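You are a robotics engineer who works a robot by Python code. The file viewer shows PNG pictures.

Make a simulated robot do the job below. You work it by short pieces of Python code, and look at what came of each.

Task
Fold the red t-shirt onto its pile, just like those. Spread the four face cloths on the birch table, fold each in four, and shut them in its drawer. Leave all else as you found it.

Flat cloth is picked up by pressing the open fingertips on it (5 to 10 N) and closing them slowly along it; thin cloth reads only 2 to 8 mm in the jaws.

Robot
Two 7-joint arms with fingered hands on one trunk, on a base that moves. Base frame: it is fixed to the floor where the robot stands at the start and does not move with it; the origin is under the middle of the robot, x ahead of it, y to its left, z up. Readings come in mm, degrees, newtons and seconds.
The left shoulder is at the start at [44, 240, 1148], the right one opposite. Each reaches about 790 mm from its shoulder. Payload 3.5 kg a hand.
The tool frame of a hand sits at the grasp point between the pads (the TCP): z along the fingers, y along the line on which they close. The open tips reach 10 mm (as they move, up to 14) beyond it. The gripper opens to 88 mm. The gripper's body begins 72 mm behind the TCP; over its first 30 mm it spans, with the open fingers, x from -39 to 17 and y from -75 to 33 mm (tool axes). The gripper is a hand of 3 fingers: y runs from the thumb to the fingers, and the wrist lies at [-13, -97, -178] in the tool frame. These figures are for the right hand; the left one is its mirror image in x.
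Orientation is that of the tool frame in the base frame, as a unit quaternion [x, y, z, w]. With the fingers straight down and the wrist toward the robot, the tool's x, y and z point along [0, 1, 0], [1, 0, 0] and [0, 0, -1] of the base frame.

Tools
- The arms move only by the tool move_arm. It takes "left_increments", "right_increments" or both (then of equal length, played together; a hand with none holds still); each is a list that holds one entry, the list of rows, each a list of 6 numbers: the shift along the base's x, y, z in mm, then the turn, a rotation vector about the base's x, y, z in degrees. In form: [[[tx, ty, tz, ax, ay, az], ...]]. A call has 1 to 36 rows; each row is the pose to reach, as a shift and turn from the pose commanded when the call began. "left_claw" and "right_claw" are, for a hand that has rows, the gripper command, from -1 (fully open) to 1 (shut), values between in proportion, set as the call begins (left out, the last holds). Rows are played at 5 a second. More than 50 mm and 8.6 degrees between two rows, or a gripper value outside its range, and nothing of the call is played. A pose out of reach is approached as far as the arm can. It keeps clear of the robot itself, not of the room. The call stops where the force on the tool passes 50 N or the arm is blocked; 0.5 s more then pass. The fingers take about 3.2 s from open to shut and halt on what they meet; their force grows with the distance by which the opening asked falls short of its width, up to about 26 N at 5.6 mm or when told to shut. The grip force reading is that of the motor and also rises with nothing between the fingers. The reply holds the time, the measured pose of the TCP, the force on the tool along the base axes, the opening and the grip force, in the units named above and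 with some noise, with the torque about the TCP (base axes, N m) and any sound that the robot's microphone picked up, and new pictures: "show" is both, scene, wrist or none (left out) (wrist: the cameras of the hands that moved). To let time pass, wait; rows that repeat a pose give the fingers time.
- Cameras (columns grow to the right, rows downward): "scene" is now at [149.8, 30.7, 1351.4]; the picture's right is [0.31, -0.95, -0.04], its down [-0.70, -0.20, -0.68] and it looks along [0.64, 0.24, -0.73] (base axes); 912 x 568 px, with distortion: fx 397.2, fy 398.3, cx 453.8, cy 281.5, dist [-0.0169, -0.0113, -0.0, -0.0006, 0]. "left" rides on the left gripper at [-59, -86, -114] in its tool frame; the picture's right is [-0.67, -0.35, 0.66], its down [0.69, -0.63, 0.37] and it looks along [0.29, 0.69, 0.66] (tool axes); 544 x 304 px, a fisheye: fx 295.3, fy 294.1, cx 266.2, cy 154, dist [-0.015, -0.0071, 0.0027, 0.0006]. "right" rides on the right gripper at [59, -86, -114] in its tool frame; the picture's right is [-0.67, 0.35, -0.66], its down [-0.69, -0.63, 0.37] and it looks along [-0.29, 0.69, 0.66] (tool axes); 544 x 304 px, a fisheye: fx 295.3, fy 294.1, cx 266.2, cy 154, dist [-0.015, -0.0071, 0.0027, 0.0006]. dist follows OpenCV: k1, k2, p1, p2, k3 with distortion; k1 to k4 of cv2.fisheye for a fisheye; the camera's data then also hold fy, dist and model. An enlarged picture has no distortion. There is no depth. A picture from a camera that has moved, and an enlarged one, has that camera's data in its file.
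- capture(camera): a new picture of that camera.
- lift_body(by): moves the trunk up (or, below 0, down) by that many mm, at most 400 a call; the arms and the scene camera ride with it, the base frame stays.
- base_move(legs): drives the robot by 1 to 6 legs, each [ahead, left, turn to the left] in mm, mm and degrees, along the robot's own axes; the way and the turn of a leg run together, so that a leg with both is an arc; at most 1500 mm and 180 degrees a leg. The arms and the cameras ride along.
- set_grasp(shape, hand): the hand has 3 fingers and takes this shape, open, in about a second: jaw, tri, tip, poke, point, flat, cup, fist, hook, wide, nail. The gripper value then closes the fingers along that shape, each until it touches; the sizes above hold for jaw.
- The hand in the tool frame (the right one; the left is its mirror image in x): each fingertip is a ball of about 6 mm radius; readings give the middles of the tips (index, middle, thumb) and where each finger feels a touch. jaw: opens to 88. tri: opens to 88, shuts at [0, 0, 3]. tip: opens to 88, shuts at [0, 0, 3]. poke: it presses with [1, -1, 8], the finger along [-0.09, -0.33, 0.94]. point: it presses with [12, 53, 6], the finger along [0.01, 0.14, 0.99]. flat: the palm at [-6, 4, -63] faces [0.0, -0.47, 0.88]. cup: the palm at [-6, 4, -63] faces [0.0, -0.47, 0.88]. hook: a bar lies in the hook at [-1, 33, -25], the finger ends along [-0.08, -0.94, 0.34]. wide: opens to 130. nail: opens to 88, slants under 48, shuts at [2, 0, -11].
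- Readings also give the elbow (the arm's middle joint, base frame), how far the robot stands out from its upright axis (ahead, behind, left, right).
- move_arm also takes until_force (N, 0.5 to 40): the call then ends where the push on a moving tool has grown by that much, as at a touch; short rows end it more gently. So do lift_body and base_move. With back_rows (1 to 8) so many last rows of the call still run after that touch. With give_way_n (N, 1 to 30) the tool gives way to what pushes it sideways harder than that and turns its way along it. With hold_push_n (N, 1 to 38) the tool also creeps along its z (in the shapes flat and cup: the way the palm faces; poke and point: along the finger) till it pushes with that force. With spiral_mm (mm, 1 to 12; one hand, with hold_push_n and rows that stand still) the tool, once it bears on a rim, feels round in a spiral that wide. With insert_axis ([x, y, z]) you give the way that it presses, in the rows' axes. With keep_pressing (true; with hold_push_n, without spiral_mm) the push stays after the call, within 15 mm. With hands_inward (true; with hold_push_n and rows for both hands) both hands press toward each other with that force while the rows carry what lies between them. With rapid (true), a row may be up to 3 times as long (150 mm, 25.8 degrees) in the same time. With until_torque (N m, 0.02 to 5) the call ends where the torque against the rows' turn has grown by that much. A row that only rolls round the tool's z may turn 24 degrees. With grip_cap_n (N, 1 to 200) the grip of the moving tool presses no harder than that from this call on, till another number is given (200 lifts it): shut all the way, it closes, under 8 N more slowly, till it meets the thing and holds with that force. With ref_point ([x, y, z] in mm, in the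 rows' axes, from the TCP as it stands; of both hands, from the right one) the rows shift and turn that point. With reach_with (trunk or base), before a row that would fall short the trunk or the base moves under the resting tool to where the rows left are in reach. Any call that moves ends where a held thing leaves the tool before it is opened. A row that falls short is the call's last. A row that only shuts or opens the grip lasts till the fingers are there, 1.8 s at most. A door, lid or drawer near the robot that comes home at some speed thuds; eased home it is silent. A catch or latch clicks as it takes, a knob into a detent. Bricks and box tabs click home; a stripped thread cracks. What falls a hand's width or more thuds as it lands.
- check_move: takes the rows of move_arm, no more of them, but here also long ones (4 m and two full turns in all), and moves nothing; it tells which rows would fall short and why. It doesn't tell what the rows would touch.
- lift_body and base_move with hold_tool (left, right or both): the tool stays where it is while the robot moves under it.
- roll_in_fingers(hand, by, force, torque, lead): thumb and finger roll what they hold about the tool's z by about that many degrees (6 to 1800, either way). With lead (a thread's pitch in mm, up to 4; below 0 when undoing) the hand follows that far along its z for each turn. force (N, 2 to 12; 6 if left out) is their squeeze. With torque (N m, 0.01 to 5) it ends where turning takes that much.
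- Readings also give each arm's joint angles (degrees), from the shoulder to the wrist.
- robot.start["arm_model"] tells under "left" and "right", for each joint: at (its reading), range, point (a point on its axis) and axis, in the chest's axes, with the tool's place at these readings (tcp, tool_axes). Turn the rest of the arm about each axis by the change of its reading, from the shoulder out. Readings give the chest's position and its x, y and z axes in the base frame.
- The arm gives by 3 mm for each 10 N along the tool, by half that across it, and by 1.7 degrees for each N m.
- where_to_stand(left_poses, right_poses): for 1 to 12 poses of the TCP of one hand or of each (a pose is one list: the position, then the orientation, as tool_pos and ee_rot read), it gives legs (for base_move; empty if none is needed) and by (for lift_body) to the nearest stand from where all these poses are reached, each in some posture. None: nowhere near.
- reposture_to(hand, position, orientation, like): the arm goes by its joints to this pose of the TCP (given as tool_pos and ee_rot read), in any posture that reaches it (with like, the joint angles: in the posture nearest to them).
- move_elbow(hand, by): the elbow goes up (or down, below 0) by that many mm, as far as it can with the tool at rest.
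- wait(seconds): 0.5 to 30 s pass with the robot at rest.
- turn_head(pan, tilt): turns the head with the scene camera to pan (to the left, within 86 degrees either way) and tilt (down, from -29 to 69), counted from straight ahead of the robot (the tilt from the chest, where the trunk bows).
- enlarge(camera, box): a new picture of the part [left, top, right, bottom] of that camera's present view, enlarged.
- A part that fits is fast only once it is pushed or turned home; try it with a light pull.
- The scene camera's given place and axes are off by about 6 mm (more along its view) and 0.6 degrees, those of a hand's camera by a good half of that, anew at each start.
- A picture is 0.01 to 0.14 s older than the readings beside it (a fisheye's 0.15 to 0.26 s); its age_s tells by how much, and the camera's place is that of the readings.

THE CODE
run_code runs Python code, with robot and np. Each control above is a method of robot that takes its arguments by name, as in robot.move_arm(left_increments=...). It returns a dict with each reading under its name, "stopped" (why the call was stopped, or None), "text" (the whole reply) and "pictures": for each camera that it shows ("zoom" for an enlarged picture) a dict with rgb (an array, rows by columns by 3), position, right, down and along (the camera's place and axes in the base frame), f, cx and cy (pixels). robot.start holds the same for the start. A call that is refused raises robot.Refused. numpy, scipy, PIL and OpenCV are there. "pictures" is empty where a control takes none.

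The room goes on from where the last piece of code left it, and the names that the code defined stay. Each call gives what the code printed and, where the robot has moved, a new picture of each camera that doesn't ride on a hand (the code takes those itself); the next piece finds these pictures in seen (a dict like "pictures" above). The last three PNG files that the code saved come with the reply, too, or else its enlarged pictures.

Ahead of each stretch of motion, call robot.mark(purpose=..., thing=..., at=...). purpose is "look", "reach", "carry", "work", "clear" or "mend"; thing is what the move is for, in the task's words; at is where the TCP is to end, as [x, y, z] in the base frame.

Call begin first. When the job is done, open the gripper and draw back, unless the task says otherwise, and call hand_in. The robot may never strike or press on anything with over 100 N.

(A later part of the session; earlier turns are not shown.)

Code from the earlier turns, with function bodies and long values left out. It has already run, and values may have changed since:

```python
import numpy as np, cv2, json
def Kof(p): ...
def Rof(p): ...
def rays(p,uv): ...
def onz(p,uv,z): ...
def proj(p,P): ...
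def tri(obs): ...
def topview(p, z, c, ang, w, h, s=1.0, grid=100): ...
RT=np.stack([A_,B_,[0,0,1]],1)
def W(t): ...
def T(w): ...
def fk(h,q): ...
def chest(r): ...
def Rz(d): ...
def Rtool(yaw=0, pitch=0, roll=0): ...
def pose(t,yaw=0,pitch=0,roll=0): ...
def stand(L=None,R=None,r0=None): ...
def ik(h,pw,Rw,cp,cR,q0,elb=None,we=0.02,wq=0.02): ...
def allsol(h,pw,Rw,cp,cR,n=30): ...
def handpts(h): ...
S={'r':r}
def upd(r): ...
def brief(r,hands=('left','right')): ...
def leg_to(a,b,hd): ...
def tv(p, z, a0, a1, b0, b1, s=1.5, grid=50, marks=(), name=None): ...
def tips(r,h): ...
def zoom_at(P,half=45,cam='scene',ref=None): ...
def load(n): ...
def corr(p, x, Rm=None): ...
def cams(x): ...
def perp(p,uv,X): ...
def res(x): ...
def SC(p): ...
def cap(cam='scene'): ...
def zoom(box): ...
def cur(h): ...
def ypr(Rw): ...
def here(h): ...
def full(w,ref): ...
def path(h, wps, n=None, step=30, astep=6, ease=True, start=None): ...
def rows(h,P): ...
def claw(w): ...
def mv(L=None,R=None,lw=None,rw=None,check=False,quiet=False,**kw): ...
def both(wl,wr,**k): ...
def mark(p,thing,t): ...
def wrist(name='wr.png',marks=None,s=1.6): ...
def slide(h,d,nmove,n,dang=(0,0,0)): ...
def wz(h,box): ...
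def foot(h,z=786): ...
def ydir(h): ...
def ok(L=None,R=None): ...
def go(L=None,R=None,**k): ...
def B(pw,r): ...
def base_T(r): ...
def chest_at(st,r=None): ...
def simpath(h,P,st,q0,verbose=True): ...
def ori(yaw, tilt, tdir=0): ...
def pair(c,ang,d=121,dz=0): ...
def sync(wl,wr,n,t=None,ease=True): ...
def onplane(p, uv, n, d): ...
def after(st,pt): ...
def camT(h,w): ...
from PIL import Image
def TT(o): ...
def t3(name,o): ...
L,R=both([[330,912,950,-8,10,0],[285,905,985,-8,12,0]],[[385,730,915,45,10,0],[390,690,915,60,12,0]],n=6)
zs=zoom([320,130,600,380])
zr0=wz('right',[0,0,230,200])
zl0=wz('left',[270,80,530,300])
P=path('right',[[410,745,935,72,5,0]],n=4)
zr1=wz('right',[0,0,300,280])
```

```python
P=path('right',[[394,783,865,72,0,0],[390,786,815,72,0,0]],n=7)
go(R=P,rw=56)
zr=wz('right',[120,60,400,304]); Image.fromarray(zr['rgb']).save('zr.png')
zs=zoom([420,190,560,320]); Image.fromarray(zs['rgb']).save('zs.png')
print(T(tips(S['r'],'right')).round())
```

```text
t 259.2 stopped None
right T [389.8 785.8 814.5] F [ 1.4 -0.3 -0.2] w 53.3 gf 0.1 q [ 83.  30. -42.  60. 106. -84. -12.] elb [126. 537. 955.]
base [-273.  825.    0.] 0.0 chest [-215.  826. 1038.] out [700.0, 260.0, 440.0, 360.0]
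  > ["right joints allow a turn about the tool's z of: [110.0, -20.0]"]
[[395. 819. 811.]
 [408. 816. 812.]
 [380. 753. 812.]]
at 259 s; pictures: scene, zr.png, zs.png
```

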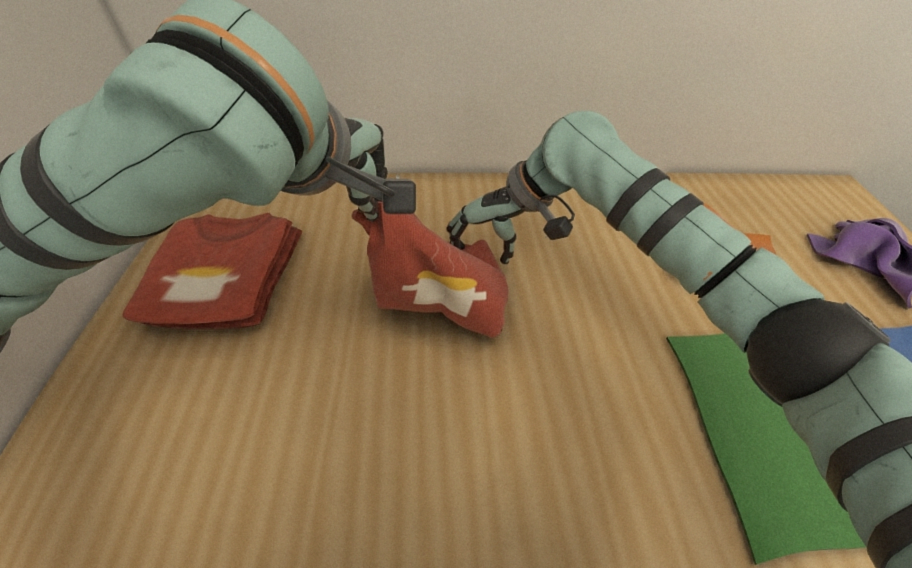

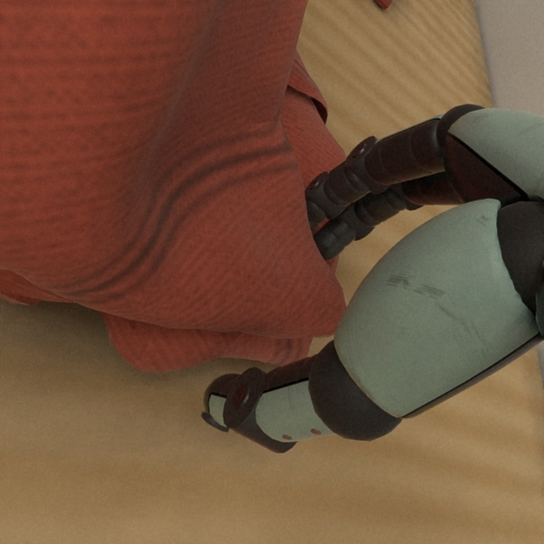

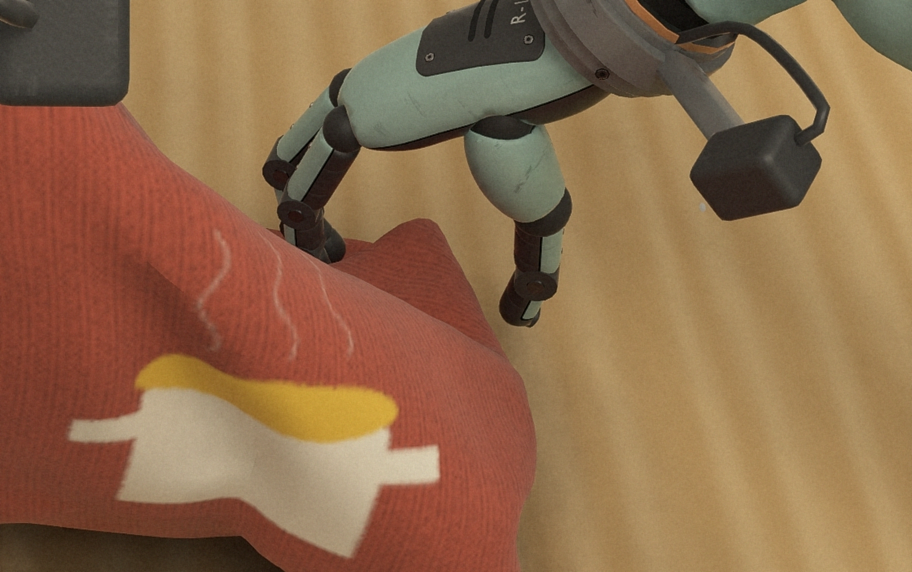

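```python
mark('mend','red t-shirt right sleeve',[260,640,990])
go(R=slide('right',[0,0,0],1,2),rw=0)
zr=wz('right',[120,60,400,304]); Image.fromarray(zr['rgb']).save('zr.png')
go(R=path('right',[[380,770,860,65,3,0],[350,730,915,50,8,0]],n=6))
zs=zoom([320,130,620,380]); Image.fromarray(zs['rgb']).save('zs.png')
w=wrist()
```

```text
t 262.5 stopped None
right T [389.9 785.7 814.7] F [ 1.4 -0.2  0. ] w 0.0 gf 25.8 q [ 83.  30. -42.  60. 106. -84. -12.] elb [126. 538. 955.]
base [-273.  825.    0.] 0.0 chest [-216.  826. 1038.] out [700.0, 260.0, 440.0, 360.0]
  > ["right joints allow a turn about the tool's z of: [110.0, -20.0]"]
t 264.4 stopped None
right T [349.3 729.6 914.9] F [ 1.1 -0.2 -2.1] w 0.0 gf 25.9 q [ 78.  51. -38.  94.  98. -79.  25.] elb [ 92. 434. 980.]
base [-273.  825.    0.] 0.0 chest [-216.  825. 1038.] out [660.0, 260.0, 440.0, 470.0]
  > ["right joints allow a turn about the tool's z of: [140.0, -100.0]"]
at 265 s; pictures: scene, zr.png, zs.png, wr.png
```

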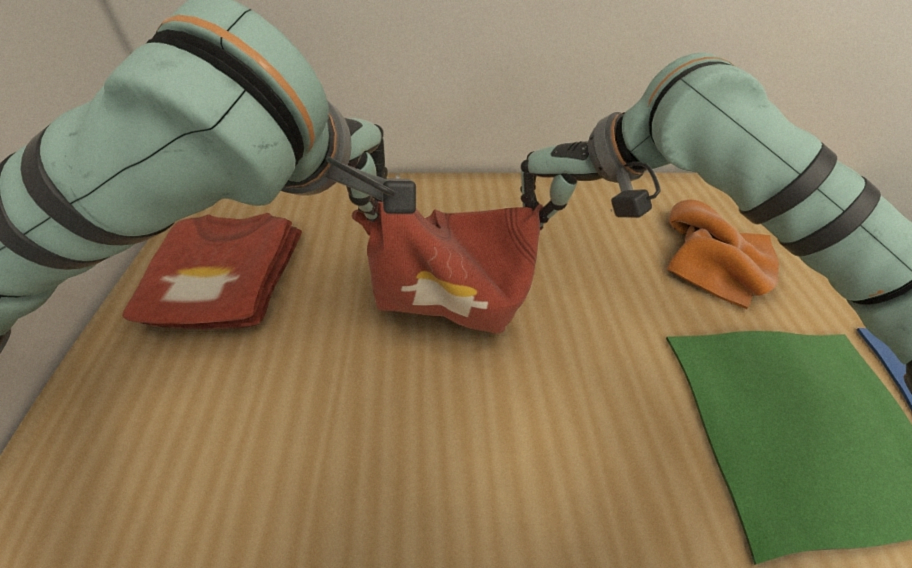

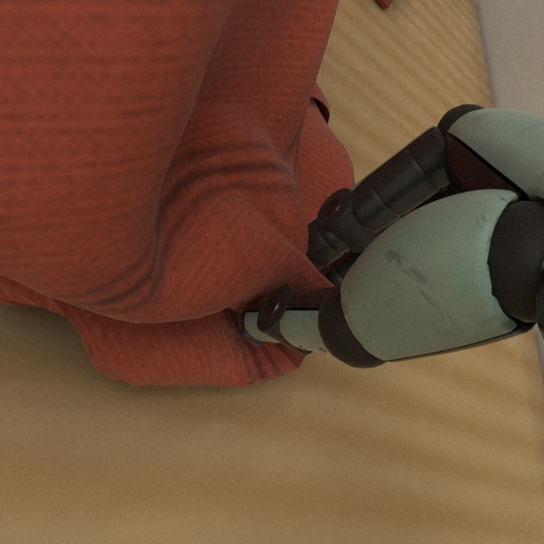

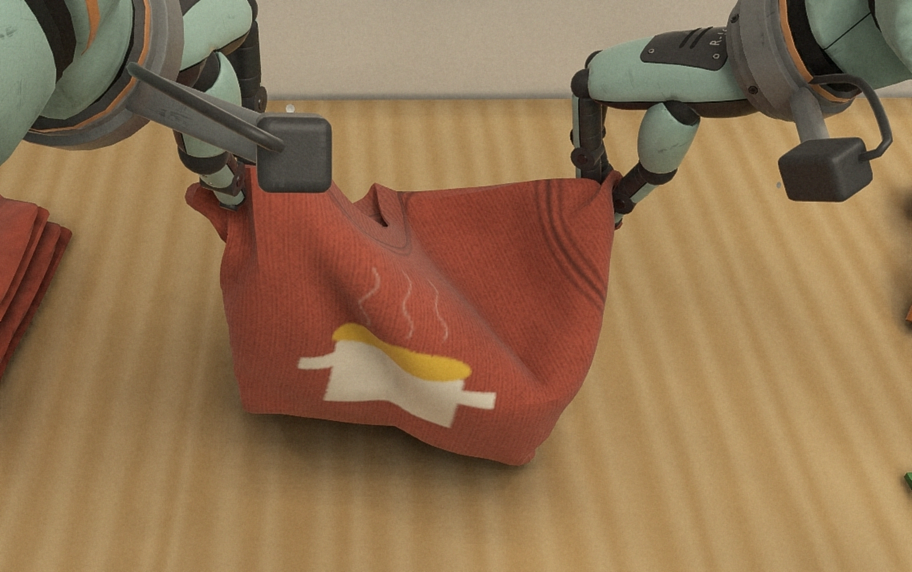

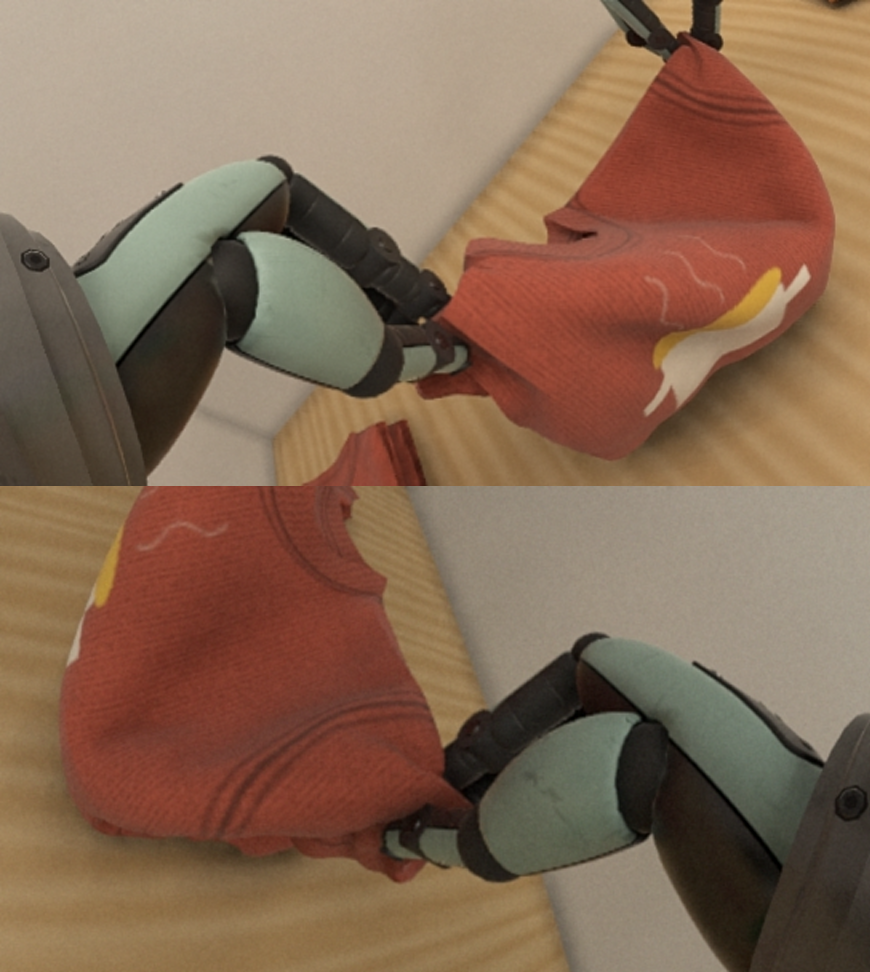

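```python
mark('mend','red t-shirt',[500,930,1200])
L,R=both([[340,918,1060,-8,28,0],[430,928,1160,-5,50,0],[490,930,1215,-3,62,0]],[[375,685,1020,35,25,0],[440,672,1125,20,48,0],[490,670,1180,12,60,0]],step=36)
oL=simpath('left',L[[len(L)//3,2*len(L)//3,-1]],(-273,825,0),S['r']['left_joint angles']); oR=simpath('right',R[[len(L)//3,2*len(L)//3,-1]],(-273,825,0),S['r']['right_joint angles'])
print(len(L)); mv(L,R,check=True)
```

```text
left [ 349.  919. 1071.   -8.   30.    0.] err 0.0 0.0 q [  90.   51.  -37.  113.   69. -106.   91.] elb [ 114. 1197. 1034.] wrist [ 179.  956. 1175.]
left [ 428.  928. 1158.   -5.   50.    0.] err 0.0 0.0 q [ 96.  50. -40.  98.  44. -84.  81.] elb [ 122. 1181. 1056.] wrist [ 232.  958. 1200.]
left [ 490.  930. 1215.   -3.   62.    0.] err 0.0 0.0 q [102.  45. -44.  81.  26. -65.  79.] elb [ 132. 1151. 1075.] wrist [ 288.  953. 1213.]
right [ 376.  685. 1022.   35.   25.    0.] err 0.0 0.0 q [ 77.  58. -28. 101.  86. -72.  38.] elb [ 77. 401. 997.] wrist [ 248.  581. 1141.]
right [ 432.  673. 1115.   22.   46.    0.] err 0.0 0.0 q [ 80.  51. -22.  97.  59. -64.  47.] elb [ 96. 428. 993.] wrist [ 255.  589. 1169.]
right [ 490.  670. 1180.   12.   60.    0.] err 0.0 0.0 q [ 86.  42. -21.  84.  33. -53.  50.] elb [ 122.  476. 1002.] wrist [ 295.  616. 1185.]
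13
every row is in reach
at 265 s; pictures: scene
```

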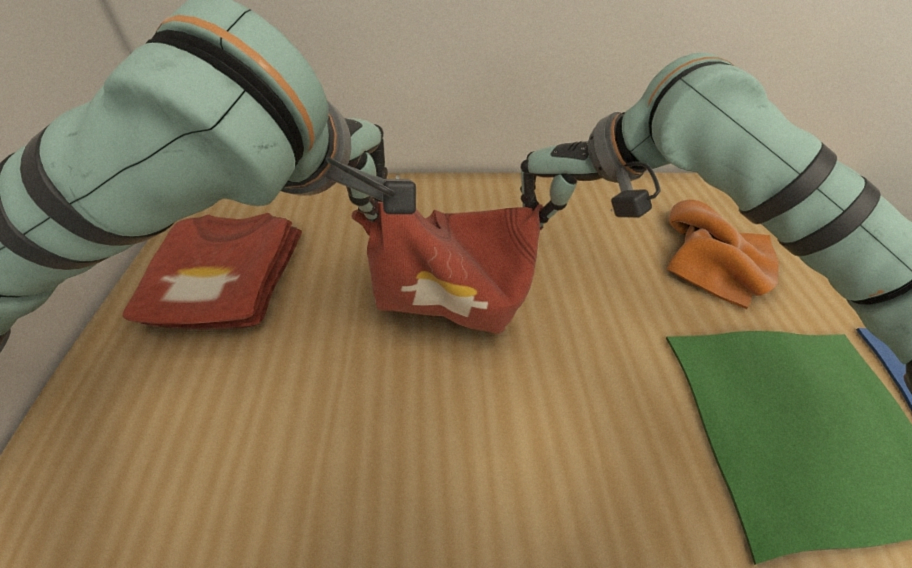

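```python
go(L,R)
zs=zoom([290,0,640,300]); Image.fromarray(zs['rgb']).save('zs.png')
w=wrist()
```

```text
t 268.2 stopped None
left T [ 489.7  929.4 1215.6] F [0.8 1.5 0.1] w 0.0 gf 26.1 q [ 99.  42. -37.  81.  24. -66.  73.] elb [ 134. 1142. 1059.]
right T [ 490.6  670.2 1180.2] F [ 0.3  1.6 -2.9] w 0.0 gf 25.8 q [ 87.  44. -23.  84.  34. -53.  51.] elb [ 117.  473. 1008.]
base [-273.  825.    0.] 0.0 chest [-215.  825. 1038.] out [780.0, 260.0, 400.0, 430.0]
  > ["left joints allow a turn about the tool's z of: [40.0, -100.0]", "right joints allow a turn about the tool's z of: [130.0, -30.0]"]
at 269 s; pictures: scene, zs.png, wr.png
```

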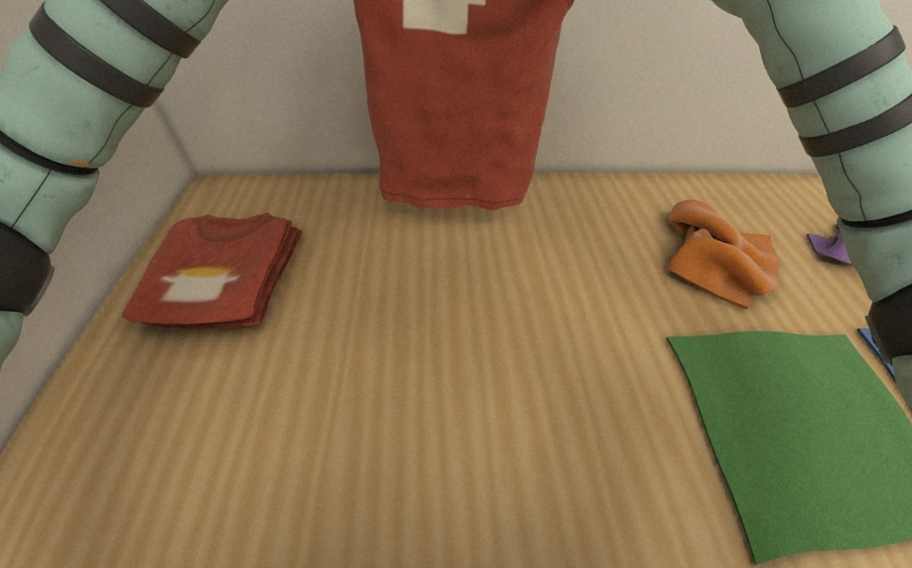

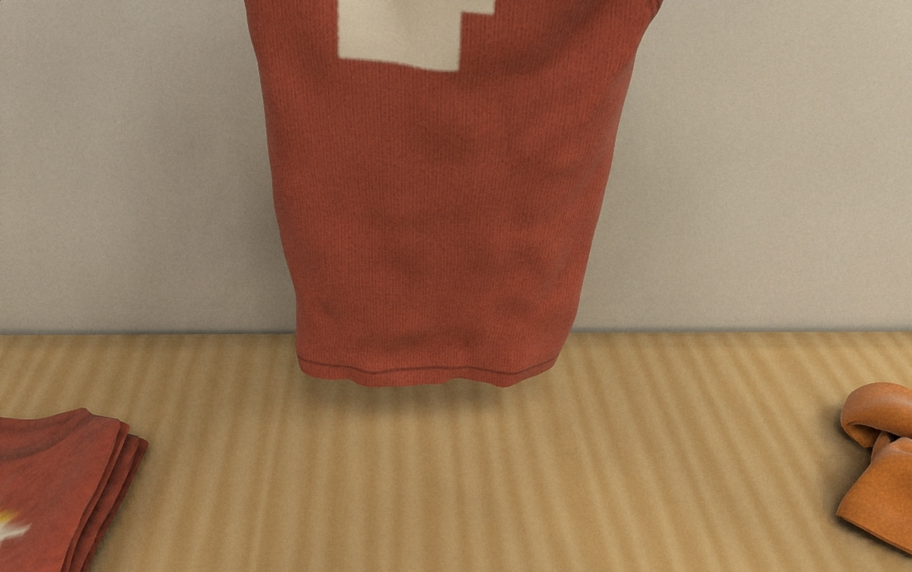

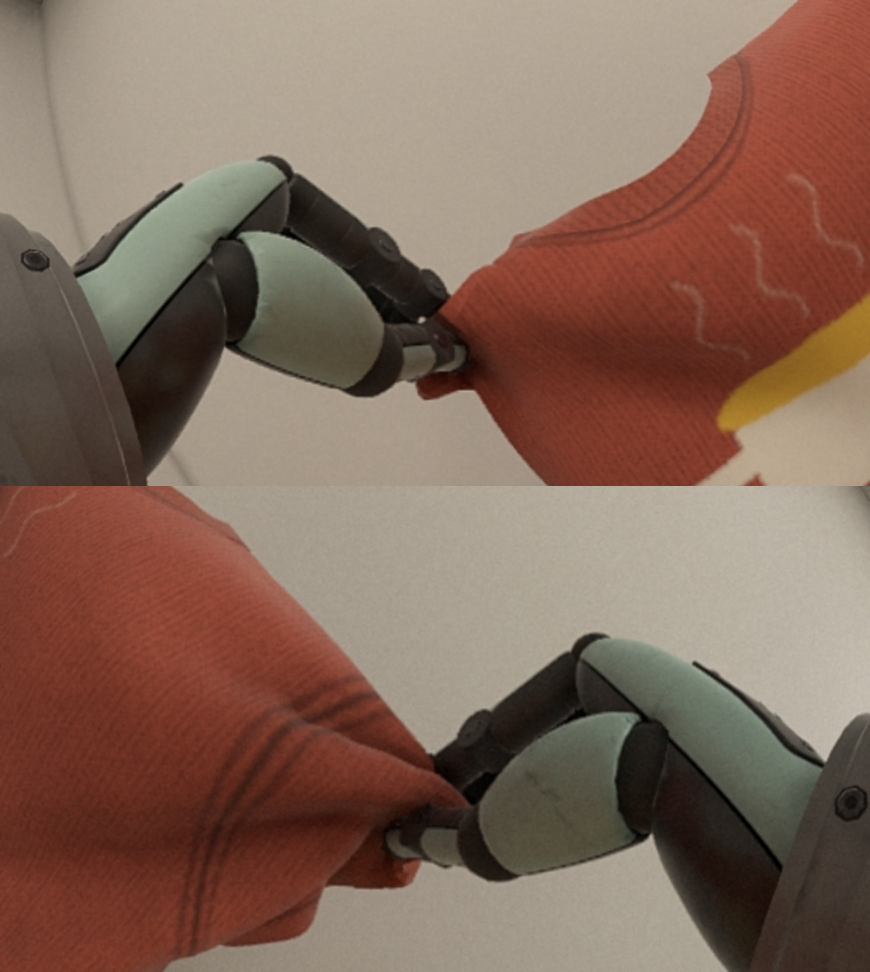

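```python
def ona(p,uv,a):
    d=RT.T@rays(p,[uv])[0]; o=T(np.array(p['position'])); return o+d*(a-o[0])/d[0]
for u in [(299,370),(400,386),(505,386),(553,368),(280,240),(597,240),(260,70),(632,70),(339,55),(459,70)]:
    print(u,ona(zs,u,490).round())
zr=wz('right',[0,130,260,304]); Image.fromarray(zr['rgb']).save('zr.png')
# lay-down: left pinch 407 from hem, right 372
La=[[505,930,1192,-3,62,0],[400,930,1100,-3,58,0],[290,930,990,-3,50,0]]
Ra=[[505,670,1158,12,60,0],[405,670,1065,14,56,0],[305,670,965,16,48,0]]
L,R=both(La,Ra,step=30); print(len(L)); mv(L,R,check=True)
simpath('left',L[-1:],(-273,825,0),S['r']['left_joint angles']); simpath('right',R[-1:],(-273,825,0),S['r']['right_joint angles'])
for st in [(-480,825,0),(-520,825,0)]:
    simpath('left',[La[-1],[85,930,803,-3,30,0]],st,S['r']['left_joint angles']); simpath('right',[Ra[-1],[120,670,803,20,25,0]],st,S['r']['right_joint angles'])
```

```text
(299, 370) [490. 940. 852.]
(400, 386) [490. 856. 836.]
(505, 386) [490. 766. 835.]
(553, 368) [490. 727. 854.]
(280, 240) [490. 938. 966.]
(597, 240) [490. 709. 965.]
(260, 70) [ 490.  933. 1074.]
(632, 70) [ 490.  705. 1073.]
(339, 55) [ 490.  884. 1082.]
(459, 70) [ 490.  811. 1074.]
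13
every row is in reach
left [290. 930. 990.  -3.  50.   0.] err 0.1 0.0 q [  58.   38.  -31.  136.   23. -107.   87.] elb [  59. 1186.  865.] wrist [  92.  953. 1030.]
right [305. 670. 965.  16.  48.   0.] err 0.0 0.0 q [ 44.  47. -17. 133.  30. -72.  65.] elb [ -4. 396. 856.] wrist [ 119.  604. 1012.]
left [290 930 990  -3  50   0] err 0.0 0.0 q [ 78.  39. -42.  87.  14. -64.  82.] elb [ -90. 1160.  951.] wrist [  92.  953. 1030.]
left [ 85 930 803  -3  30   0] err 0.0 0.0 q [ 47.  39. -43. 124.  20. -95.  92.] elb [-195. 1206.  830.] wrist [-87. 952. 909.]
right [305 670 965  16  48   0] err 0.0 0.0 q [ 70.  41. -29.  80.  29. -38.  47.] elb [-114.  461.  923.] wrist [ 119.  604. 1012.]
right [120 670 803  20  25   0] err 0.0 0.0 q [ 46.  52. -33. 116.  39. -63.  61.] elb [-210.  386.  868.] wrist [-29. 602. 923.]
left [290 930 990  -3  50   0] err 0.0 0.0 q [ 83.  36. -44.  74.  11. -55.  80.] elb [-119. 1137.  965.] wrist [  92.  953. 1030.]
left [ 85 930 803  -3  30   0] err 0.1 0.0 q [ 52.  39. -43. 116.  21. -89.  90.] elb [-216. 1200.  844.] wrist [-87. 952. 909.]
right [305 670 965  16  48   0] err 0.0 0.0 q [ 77.  38. -33.  66.  31. -30.  41.] elb [-134.  485.  946.] wrist [ 119.  604. 1012.]
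right [120 670 803  20  25   0] err 0.1 0.0 q [ 52.  51. -36. 107.  40. -58.  57.] elb [-226.  397.  881.] wrist [-29. 602. 923.]
at 272 s; pictures: scene, zr.png
```

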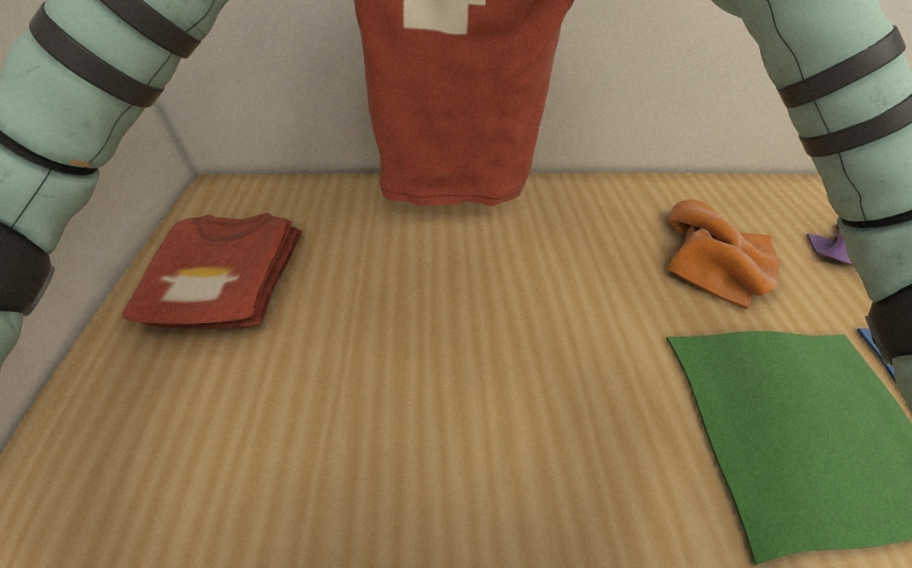

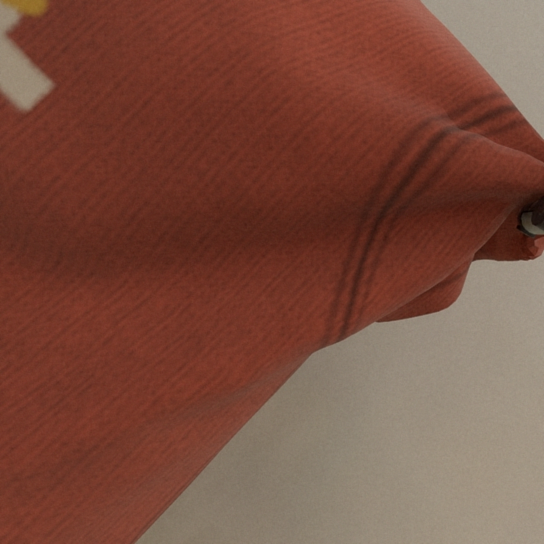

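```python
mark('mend','red t-shirt',[118,930,803])
La=[[522,928,1170,-3,62,0],[500,928,1135,-3,61,0],[415,928,1055,-3,56,0],[315,928,962,-3,42,0]]
Ra=[[522,668,1140,12,60,0],[502,668,1105,12,59,0],[422,668,1025,14,54,0],[330,668,940,16,40,0]]
L,R=both(La,Ra,step=28); print(len(L))
go(L,R)
zs=zoom([290,100,640,400]); Image.fromarray(zs['rgb']).save('zs.png')
w=wrist()
```

```text
15
t 275.2 stopped None
left T [314.4 928.3 961.3] F [-0.2  1.2  1.4] w 0.0 gf 26.3 q [  62.   40.  -34.  130.   32. -107.   90.] elb [  66. 1193.  883.]
right T [329.5 668.  939.4] F [ 0.9  0.9 -1.7] w 0.0 gf 26.3 q [ 49.  50. -20. 127.  39. -74.  66.] elb [ 10. 394. 879.]
base [-273.  825.    0.] 0.0 chest [-216.  825. 1038.] out [620.0, 260.0, 440.0, 510.0]
  > ["left joints allow a turn about the tool's z of: [320.0, -80.0]", "right joints allow a turn about the tool's z of: [100.0, -290.0]"]
at 276 s; pictures: scene, zs.png, wr.png
```

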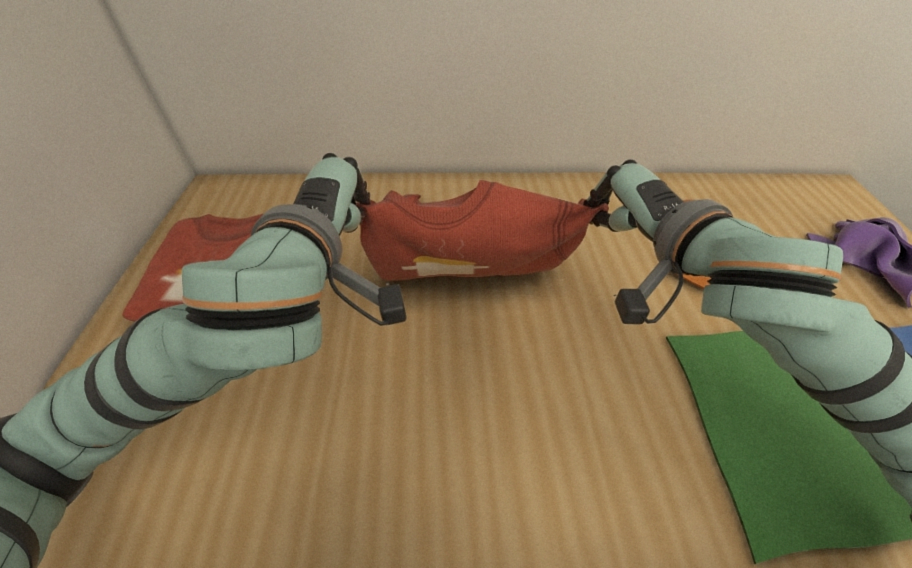

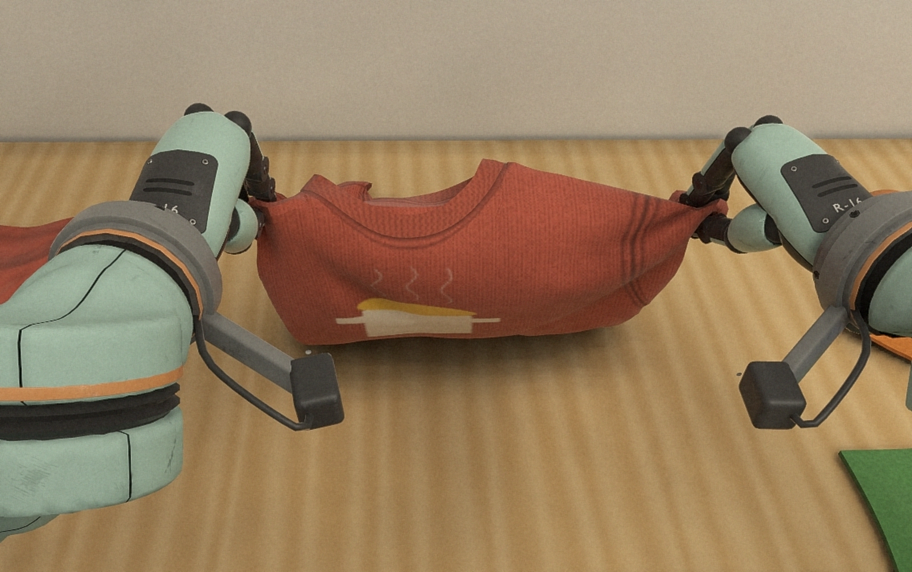

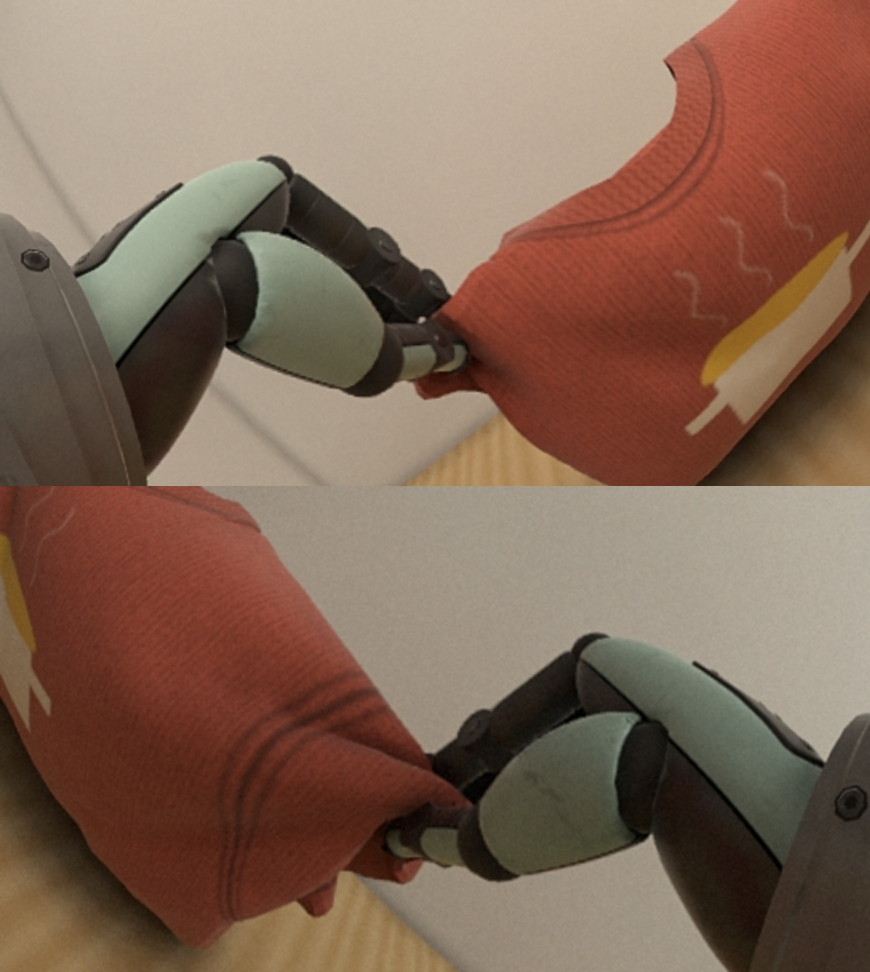

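```python
r=upd(robot.base_move(legs=[leg_to(-470,825,0)],hold_tool='both')); brief(r)
L,R=both([[215,928,880,-3,36,0],[140,928,822,-3,30,0],[115,928,808,-3,30,0]],[[238,668,868,24,32,0],[168,666,820,32,25,0],[145,666,808,35,22,0]],step=24)
go(L,R)
zs=zoom([290,130,640,380]); Image.fromarray(zs['rgb']).save('zs.png')
tv(zs,788,20,560,600,1050,s=1.7,name='tv.png')
w=wrist()
```

```text
t 283.2 stopped None
left T [309.9 927.7 960.9] F [0.3 1.9 0.7] w 0.0 gf 26.0 q [ 80.  36. -41.  80.  22. -64.  76.] elb [ -82. 1146.  953.]
right T [325.4 667.4 938.9] F [-0.7  0.3 -1.4] w 0.0 gf 26.0 q [ 74.  40. -31.  73.  41. -42.  39.] elb [-102.  474.  938.]
base [-481.  828.    0.] -0.2 chest [-417.  826. 1037.] out [820.0, 260.0, 400.0, 430.0]
t 286.2 stopped None
left T [114.  927.8 808.7] F [2. 0. 2.] w 0.0 gf 26.0 q [ 50.  38. -42. 120.  22. -93.  90.] elb [-179. 1200.  835.]
right T [143.6 665.6 808.7] F [ 1.2 -0.2 -1.2] w 0.0 gf 26.3 q [ 54.  59. -37. 107.  62. -47.  33.] elb [-191.  371.  915.]
base [-481.  828.    0.] -0.2 chest [-419.  826. 1037.] out [650.0, 260.0, 450.0, 530.0]
  > ["left joints allow a turn about the tool's z of: [80.0, -80.0]", "right joints allow a turn about the tool's z of: [140.0, -250.0]"]
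at 287 s; pictures: scene, zs.png, tv.png, wr.png
```

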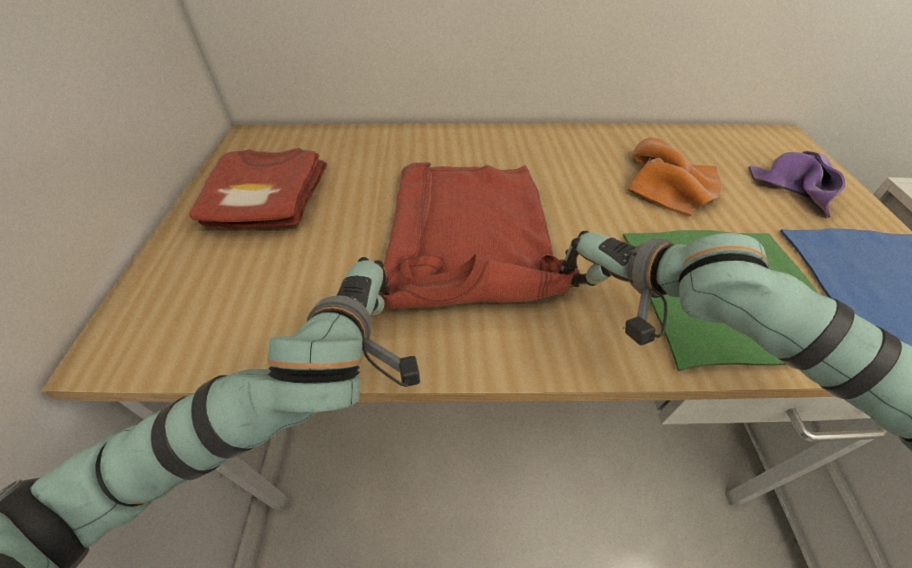

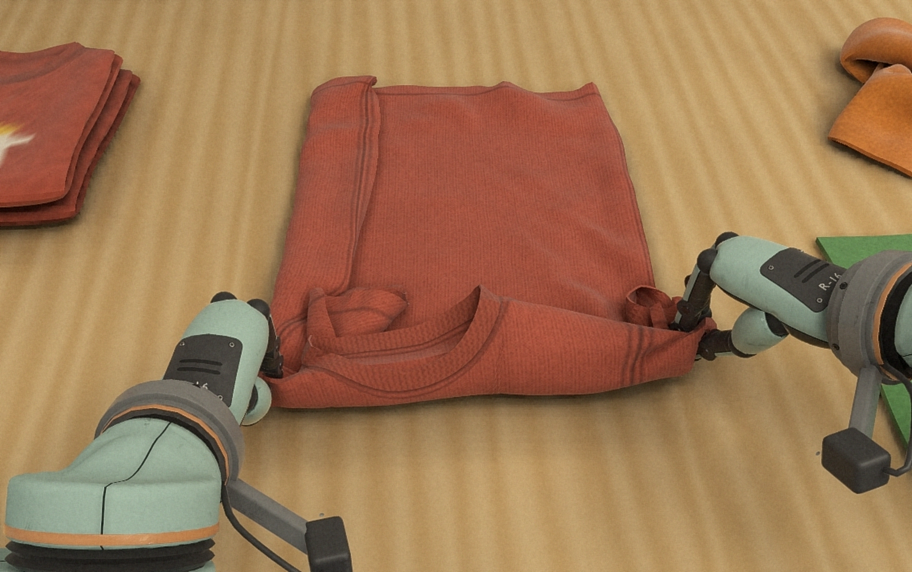

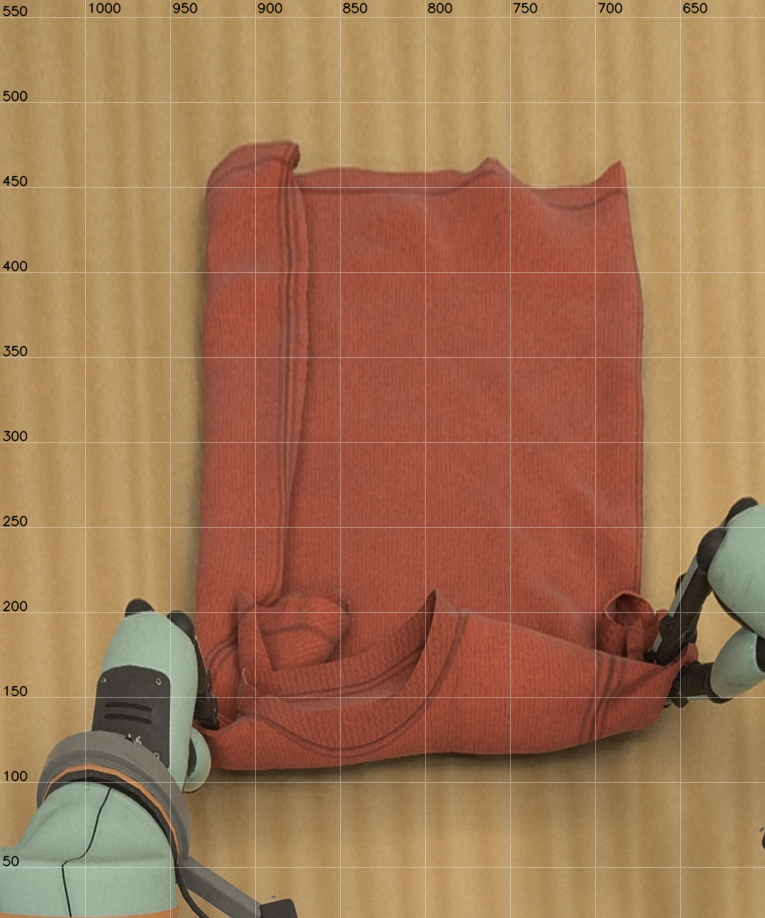

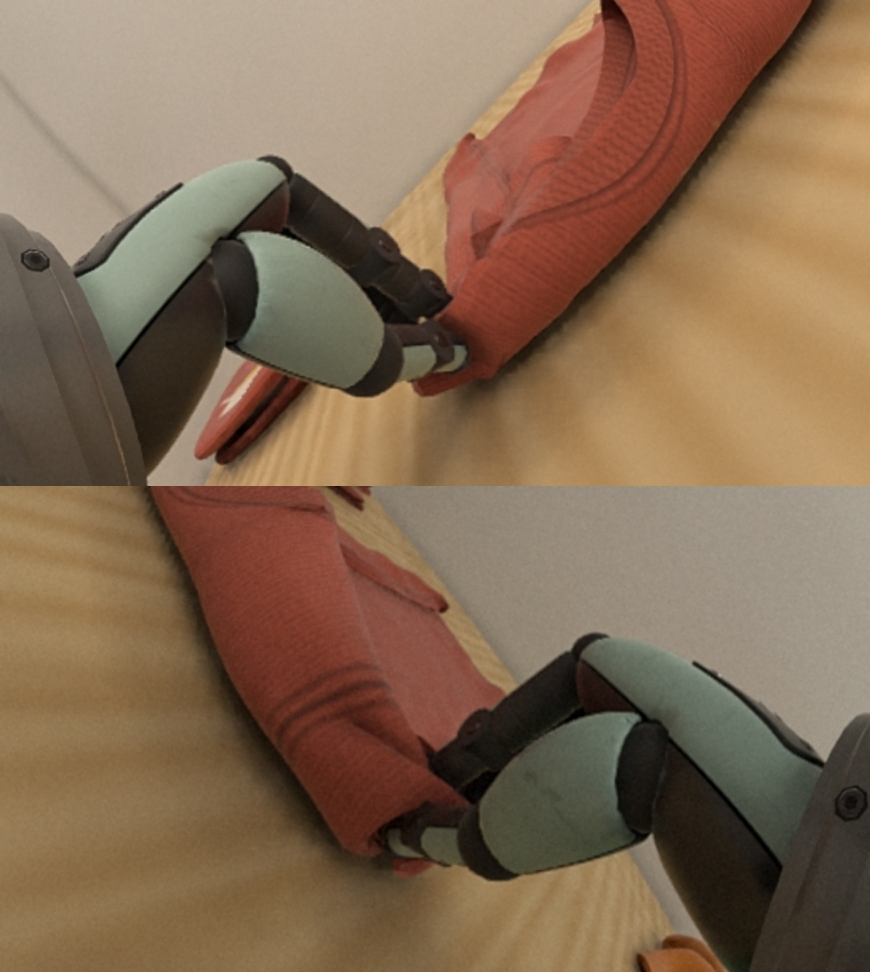

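```python
t3('R collar tip',[(zs,(481,285)),(w['right'],(334/1.6,(508-486)/1.6))])
t3('armhole top',[(zs,(640,324)),(w['right'],(380/1.6,(675-486)/1.6))])
t3('hem flap corner',[(zs,(376,78)),(w['right'],(445/1.6,(606-486)/1.6))])
t3('V',[(zs,(400,388)),(w['left'],(655/1.6,150/1.6))])
z2=zoom([370,230,600,330]); Image.fromarray(z2['rgb']).save('zs.png')
zl=wz('left',[250,0,440,190]); Image.fromarray(zl['rgb']).save('zl.png')
```

```text
R collar tip [158. 797. 842.] [0.2 0.2]
armhole top [132. 705. 833.] [1.7 1.7]
hem flap corner [445. 873. 804.] [1. 1.]
V [105. 843. 806.] [3.6 3.6]
at 290 s; pictures: zs.png, zl.png
```

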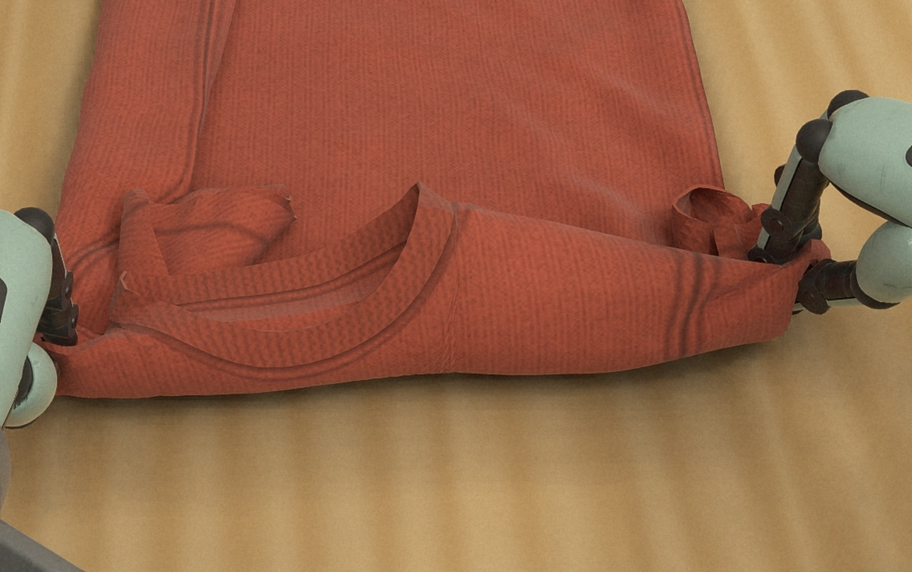

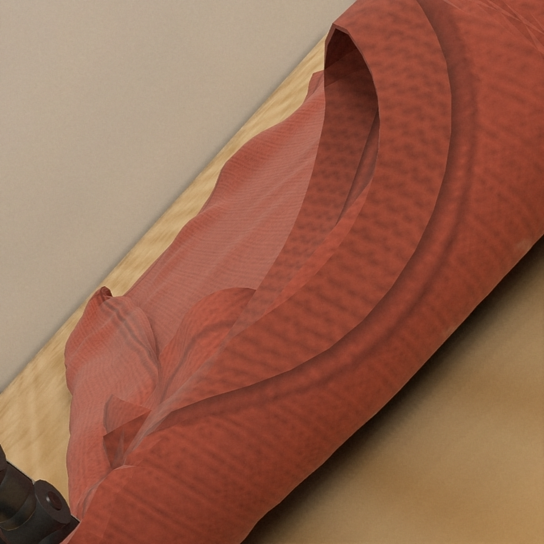

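```python
mark('mend','red t-shirt collar',[25,825,806])
mv(L=slide('left',[0,0,3],2,3,dang=(0,-4,0)),lw=22)
go(L=path('left',[[112,928,845,-3,18,0],[150,880,880,0,10,0],[200,822,865,0,5,0],[198,815,832,0,5,0]],step=28),lw=14)
w=wrist()
zs=zoom([370,200,600,330]); Image.fromarray(zs['rgb']).save('zs.png')
```

```text
t 290.8 stopped None
left T [113.9 927.5 811.7] F [-0.8  1.   0. ] w 25.6 gf 0.1 q [ 52.  38. -40. 119.  29. -96.  88.] elb [-173. 1195.  838.]
base [-481.  828.    0.] -0.2 chest [-418.  826. 1037.] out [650.0, 260.0, 440.0, 530.0]
  > ["left joints allow a turn about the tool's z of: [310.0, -80.0]"]
t 293.3 stopped None
left T [198.7 814.5 831.9] F [1.  0.1 1.4] w 14.0 gf 0.0 q [  80.   16.  -38.   75.   51. -105.   85.] elb [ -83. 1046.  917.]
base [-481.  828.    0.] -0.2 chest [-418.  825. 1037.] out [720.0, 260.0, 300.0, 530.0]
  > ["left joints allow a turn about the tool's z of: [90.0, -60.0]"]
at 293 s; pictures: scene, wr.png, zs.png
```

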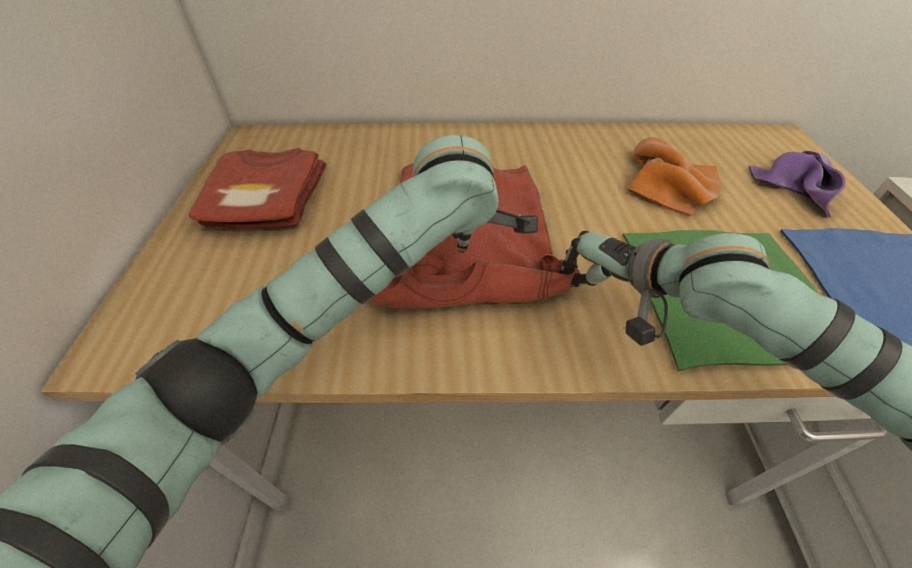

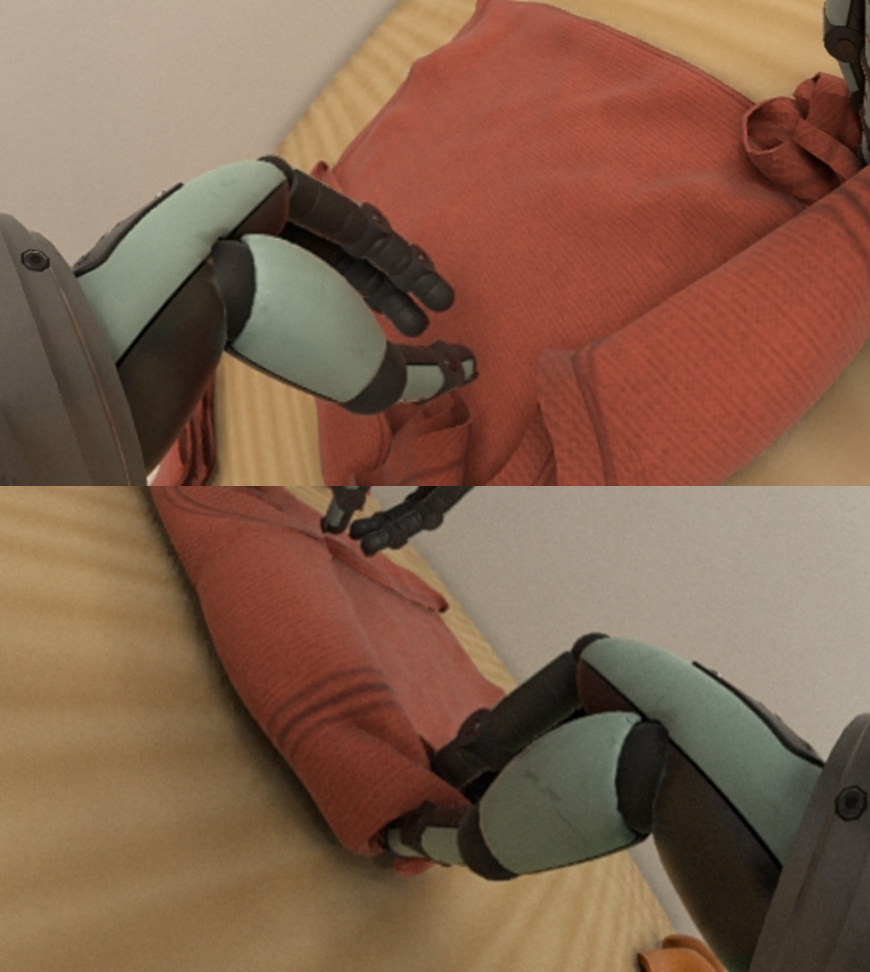

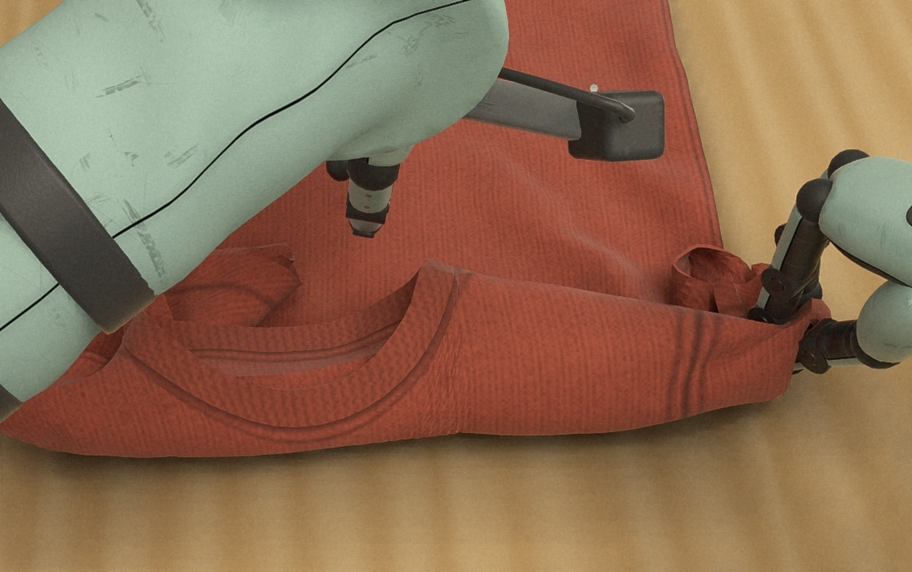

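```python
L,R=sync([[180,812,808,0,5,0],[130,818,808,0,3,0],[80,828,808,0,0,0],[30,834,806,0,-3,0],[8,835,806,0,-4,0]],
         [[143,666,808,35,20,0],[138,666,806,38,15,0],[128,664,803,42,8,0],[118,662,800,46,2,0],[116,662,800,48,0,0]],n=13)
go(L,R)
w=wrist()
zs=zoom([330,140,640,400]); Image.fromarray(zs['rgb']).save('zs.png')
```

```text
t 297.2 stopped None
left T [  6.9 835.5 805.7] F [ 0.4  0.7 -0.3] w 14.0 gf 0.1 q [  60.   16.  -39.  117.   85. -159.  130.] elb [-140. 1078.  830.]
right T [115.8 662.1 799.8] F [ 0.9  0.6 -1.2] w 0.0 gf 26.3 q [ 69.  61. -48.  99.  94. -68.  20.] elb [-153.  385.  964.]
base [-481.  828.    0.] -0.2 chest [-418.  826. 1038.] out [630.0, 260.0, 320.0, 510.0]
  > ["left joints allow a turn about the tool's z of: [170.0, 0.0]", "right joints allow a turn about the tool's z of: [100.0, -100.0]"]
at 297 s; pictures: scene, wr.png, zs.png
```

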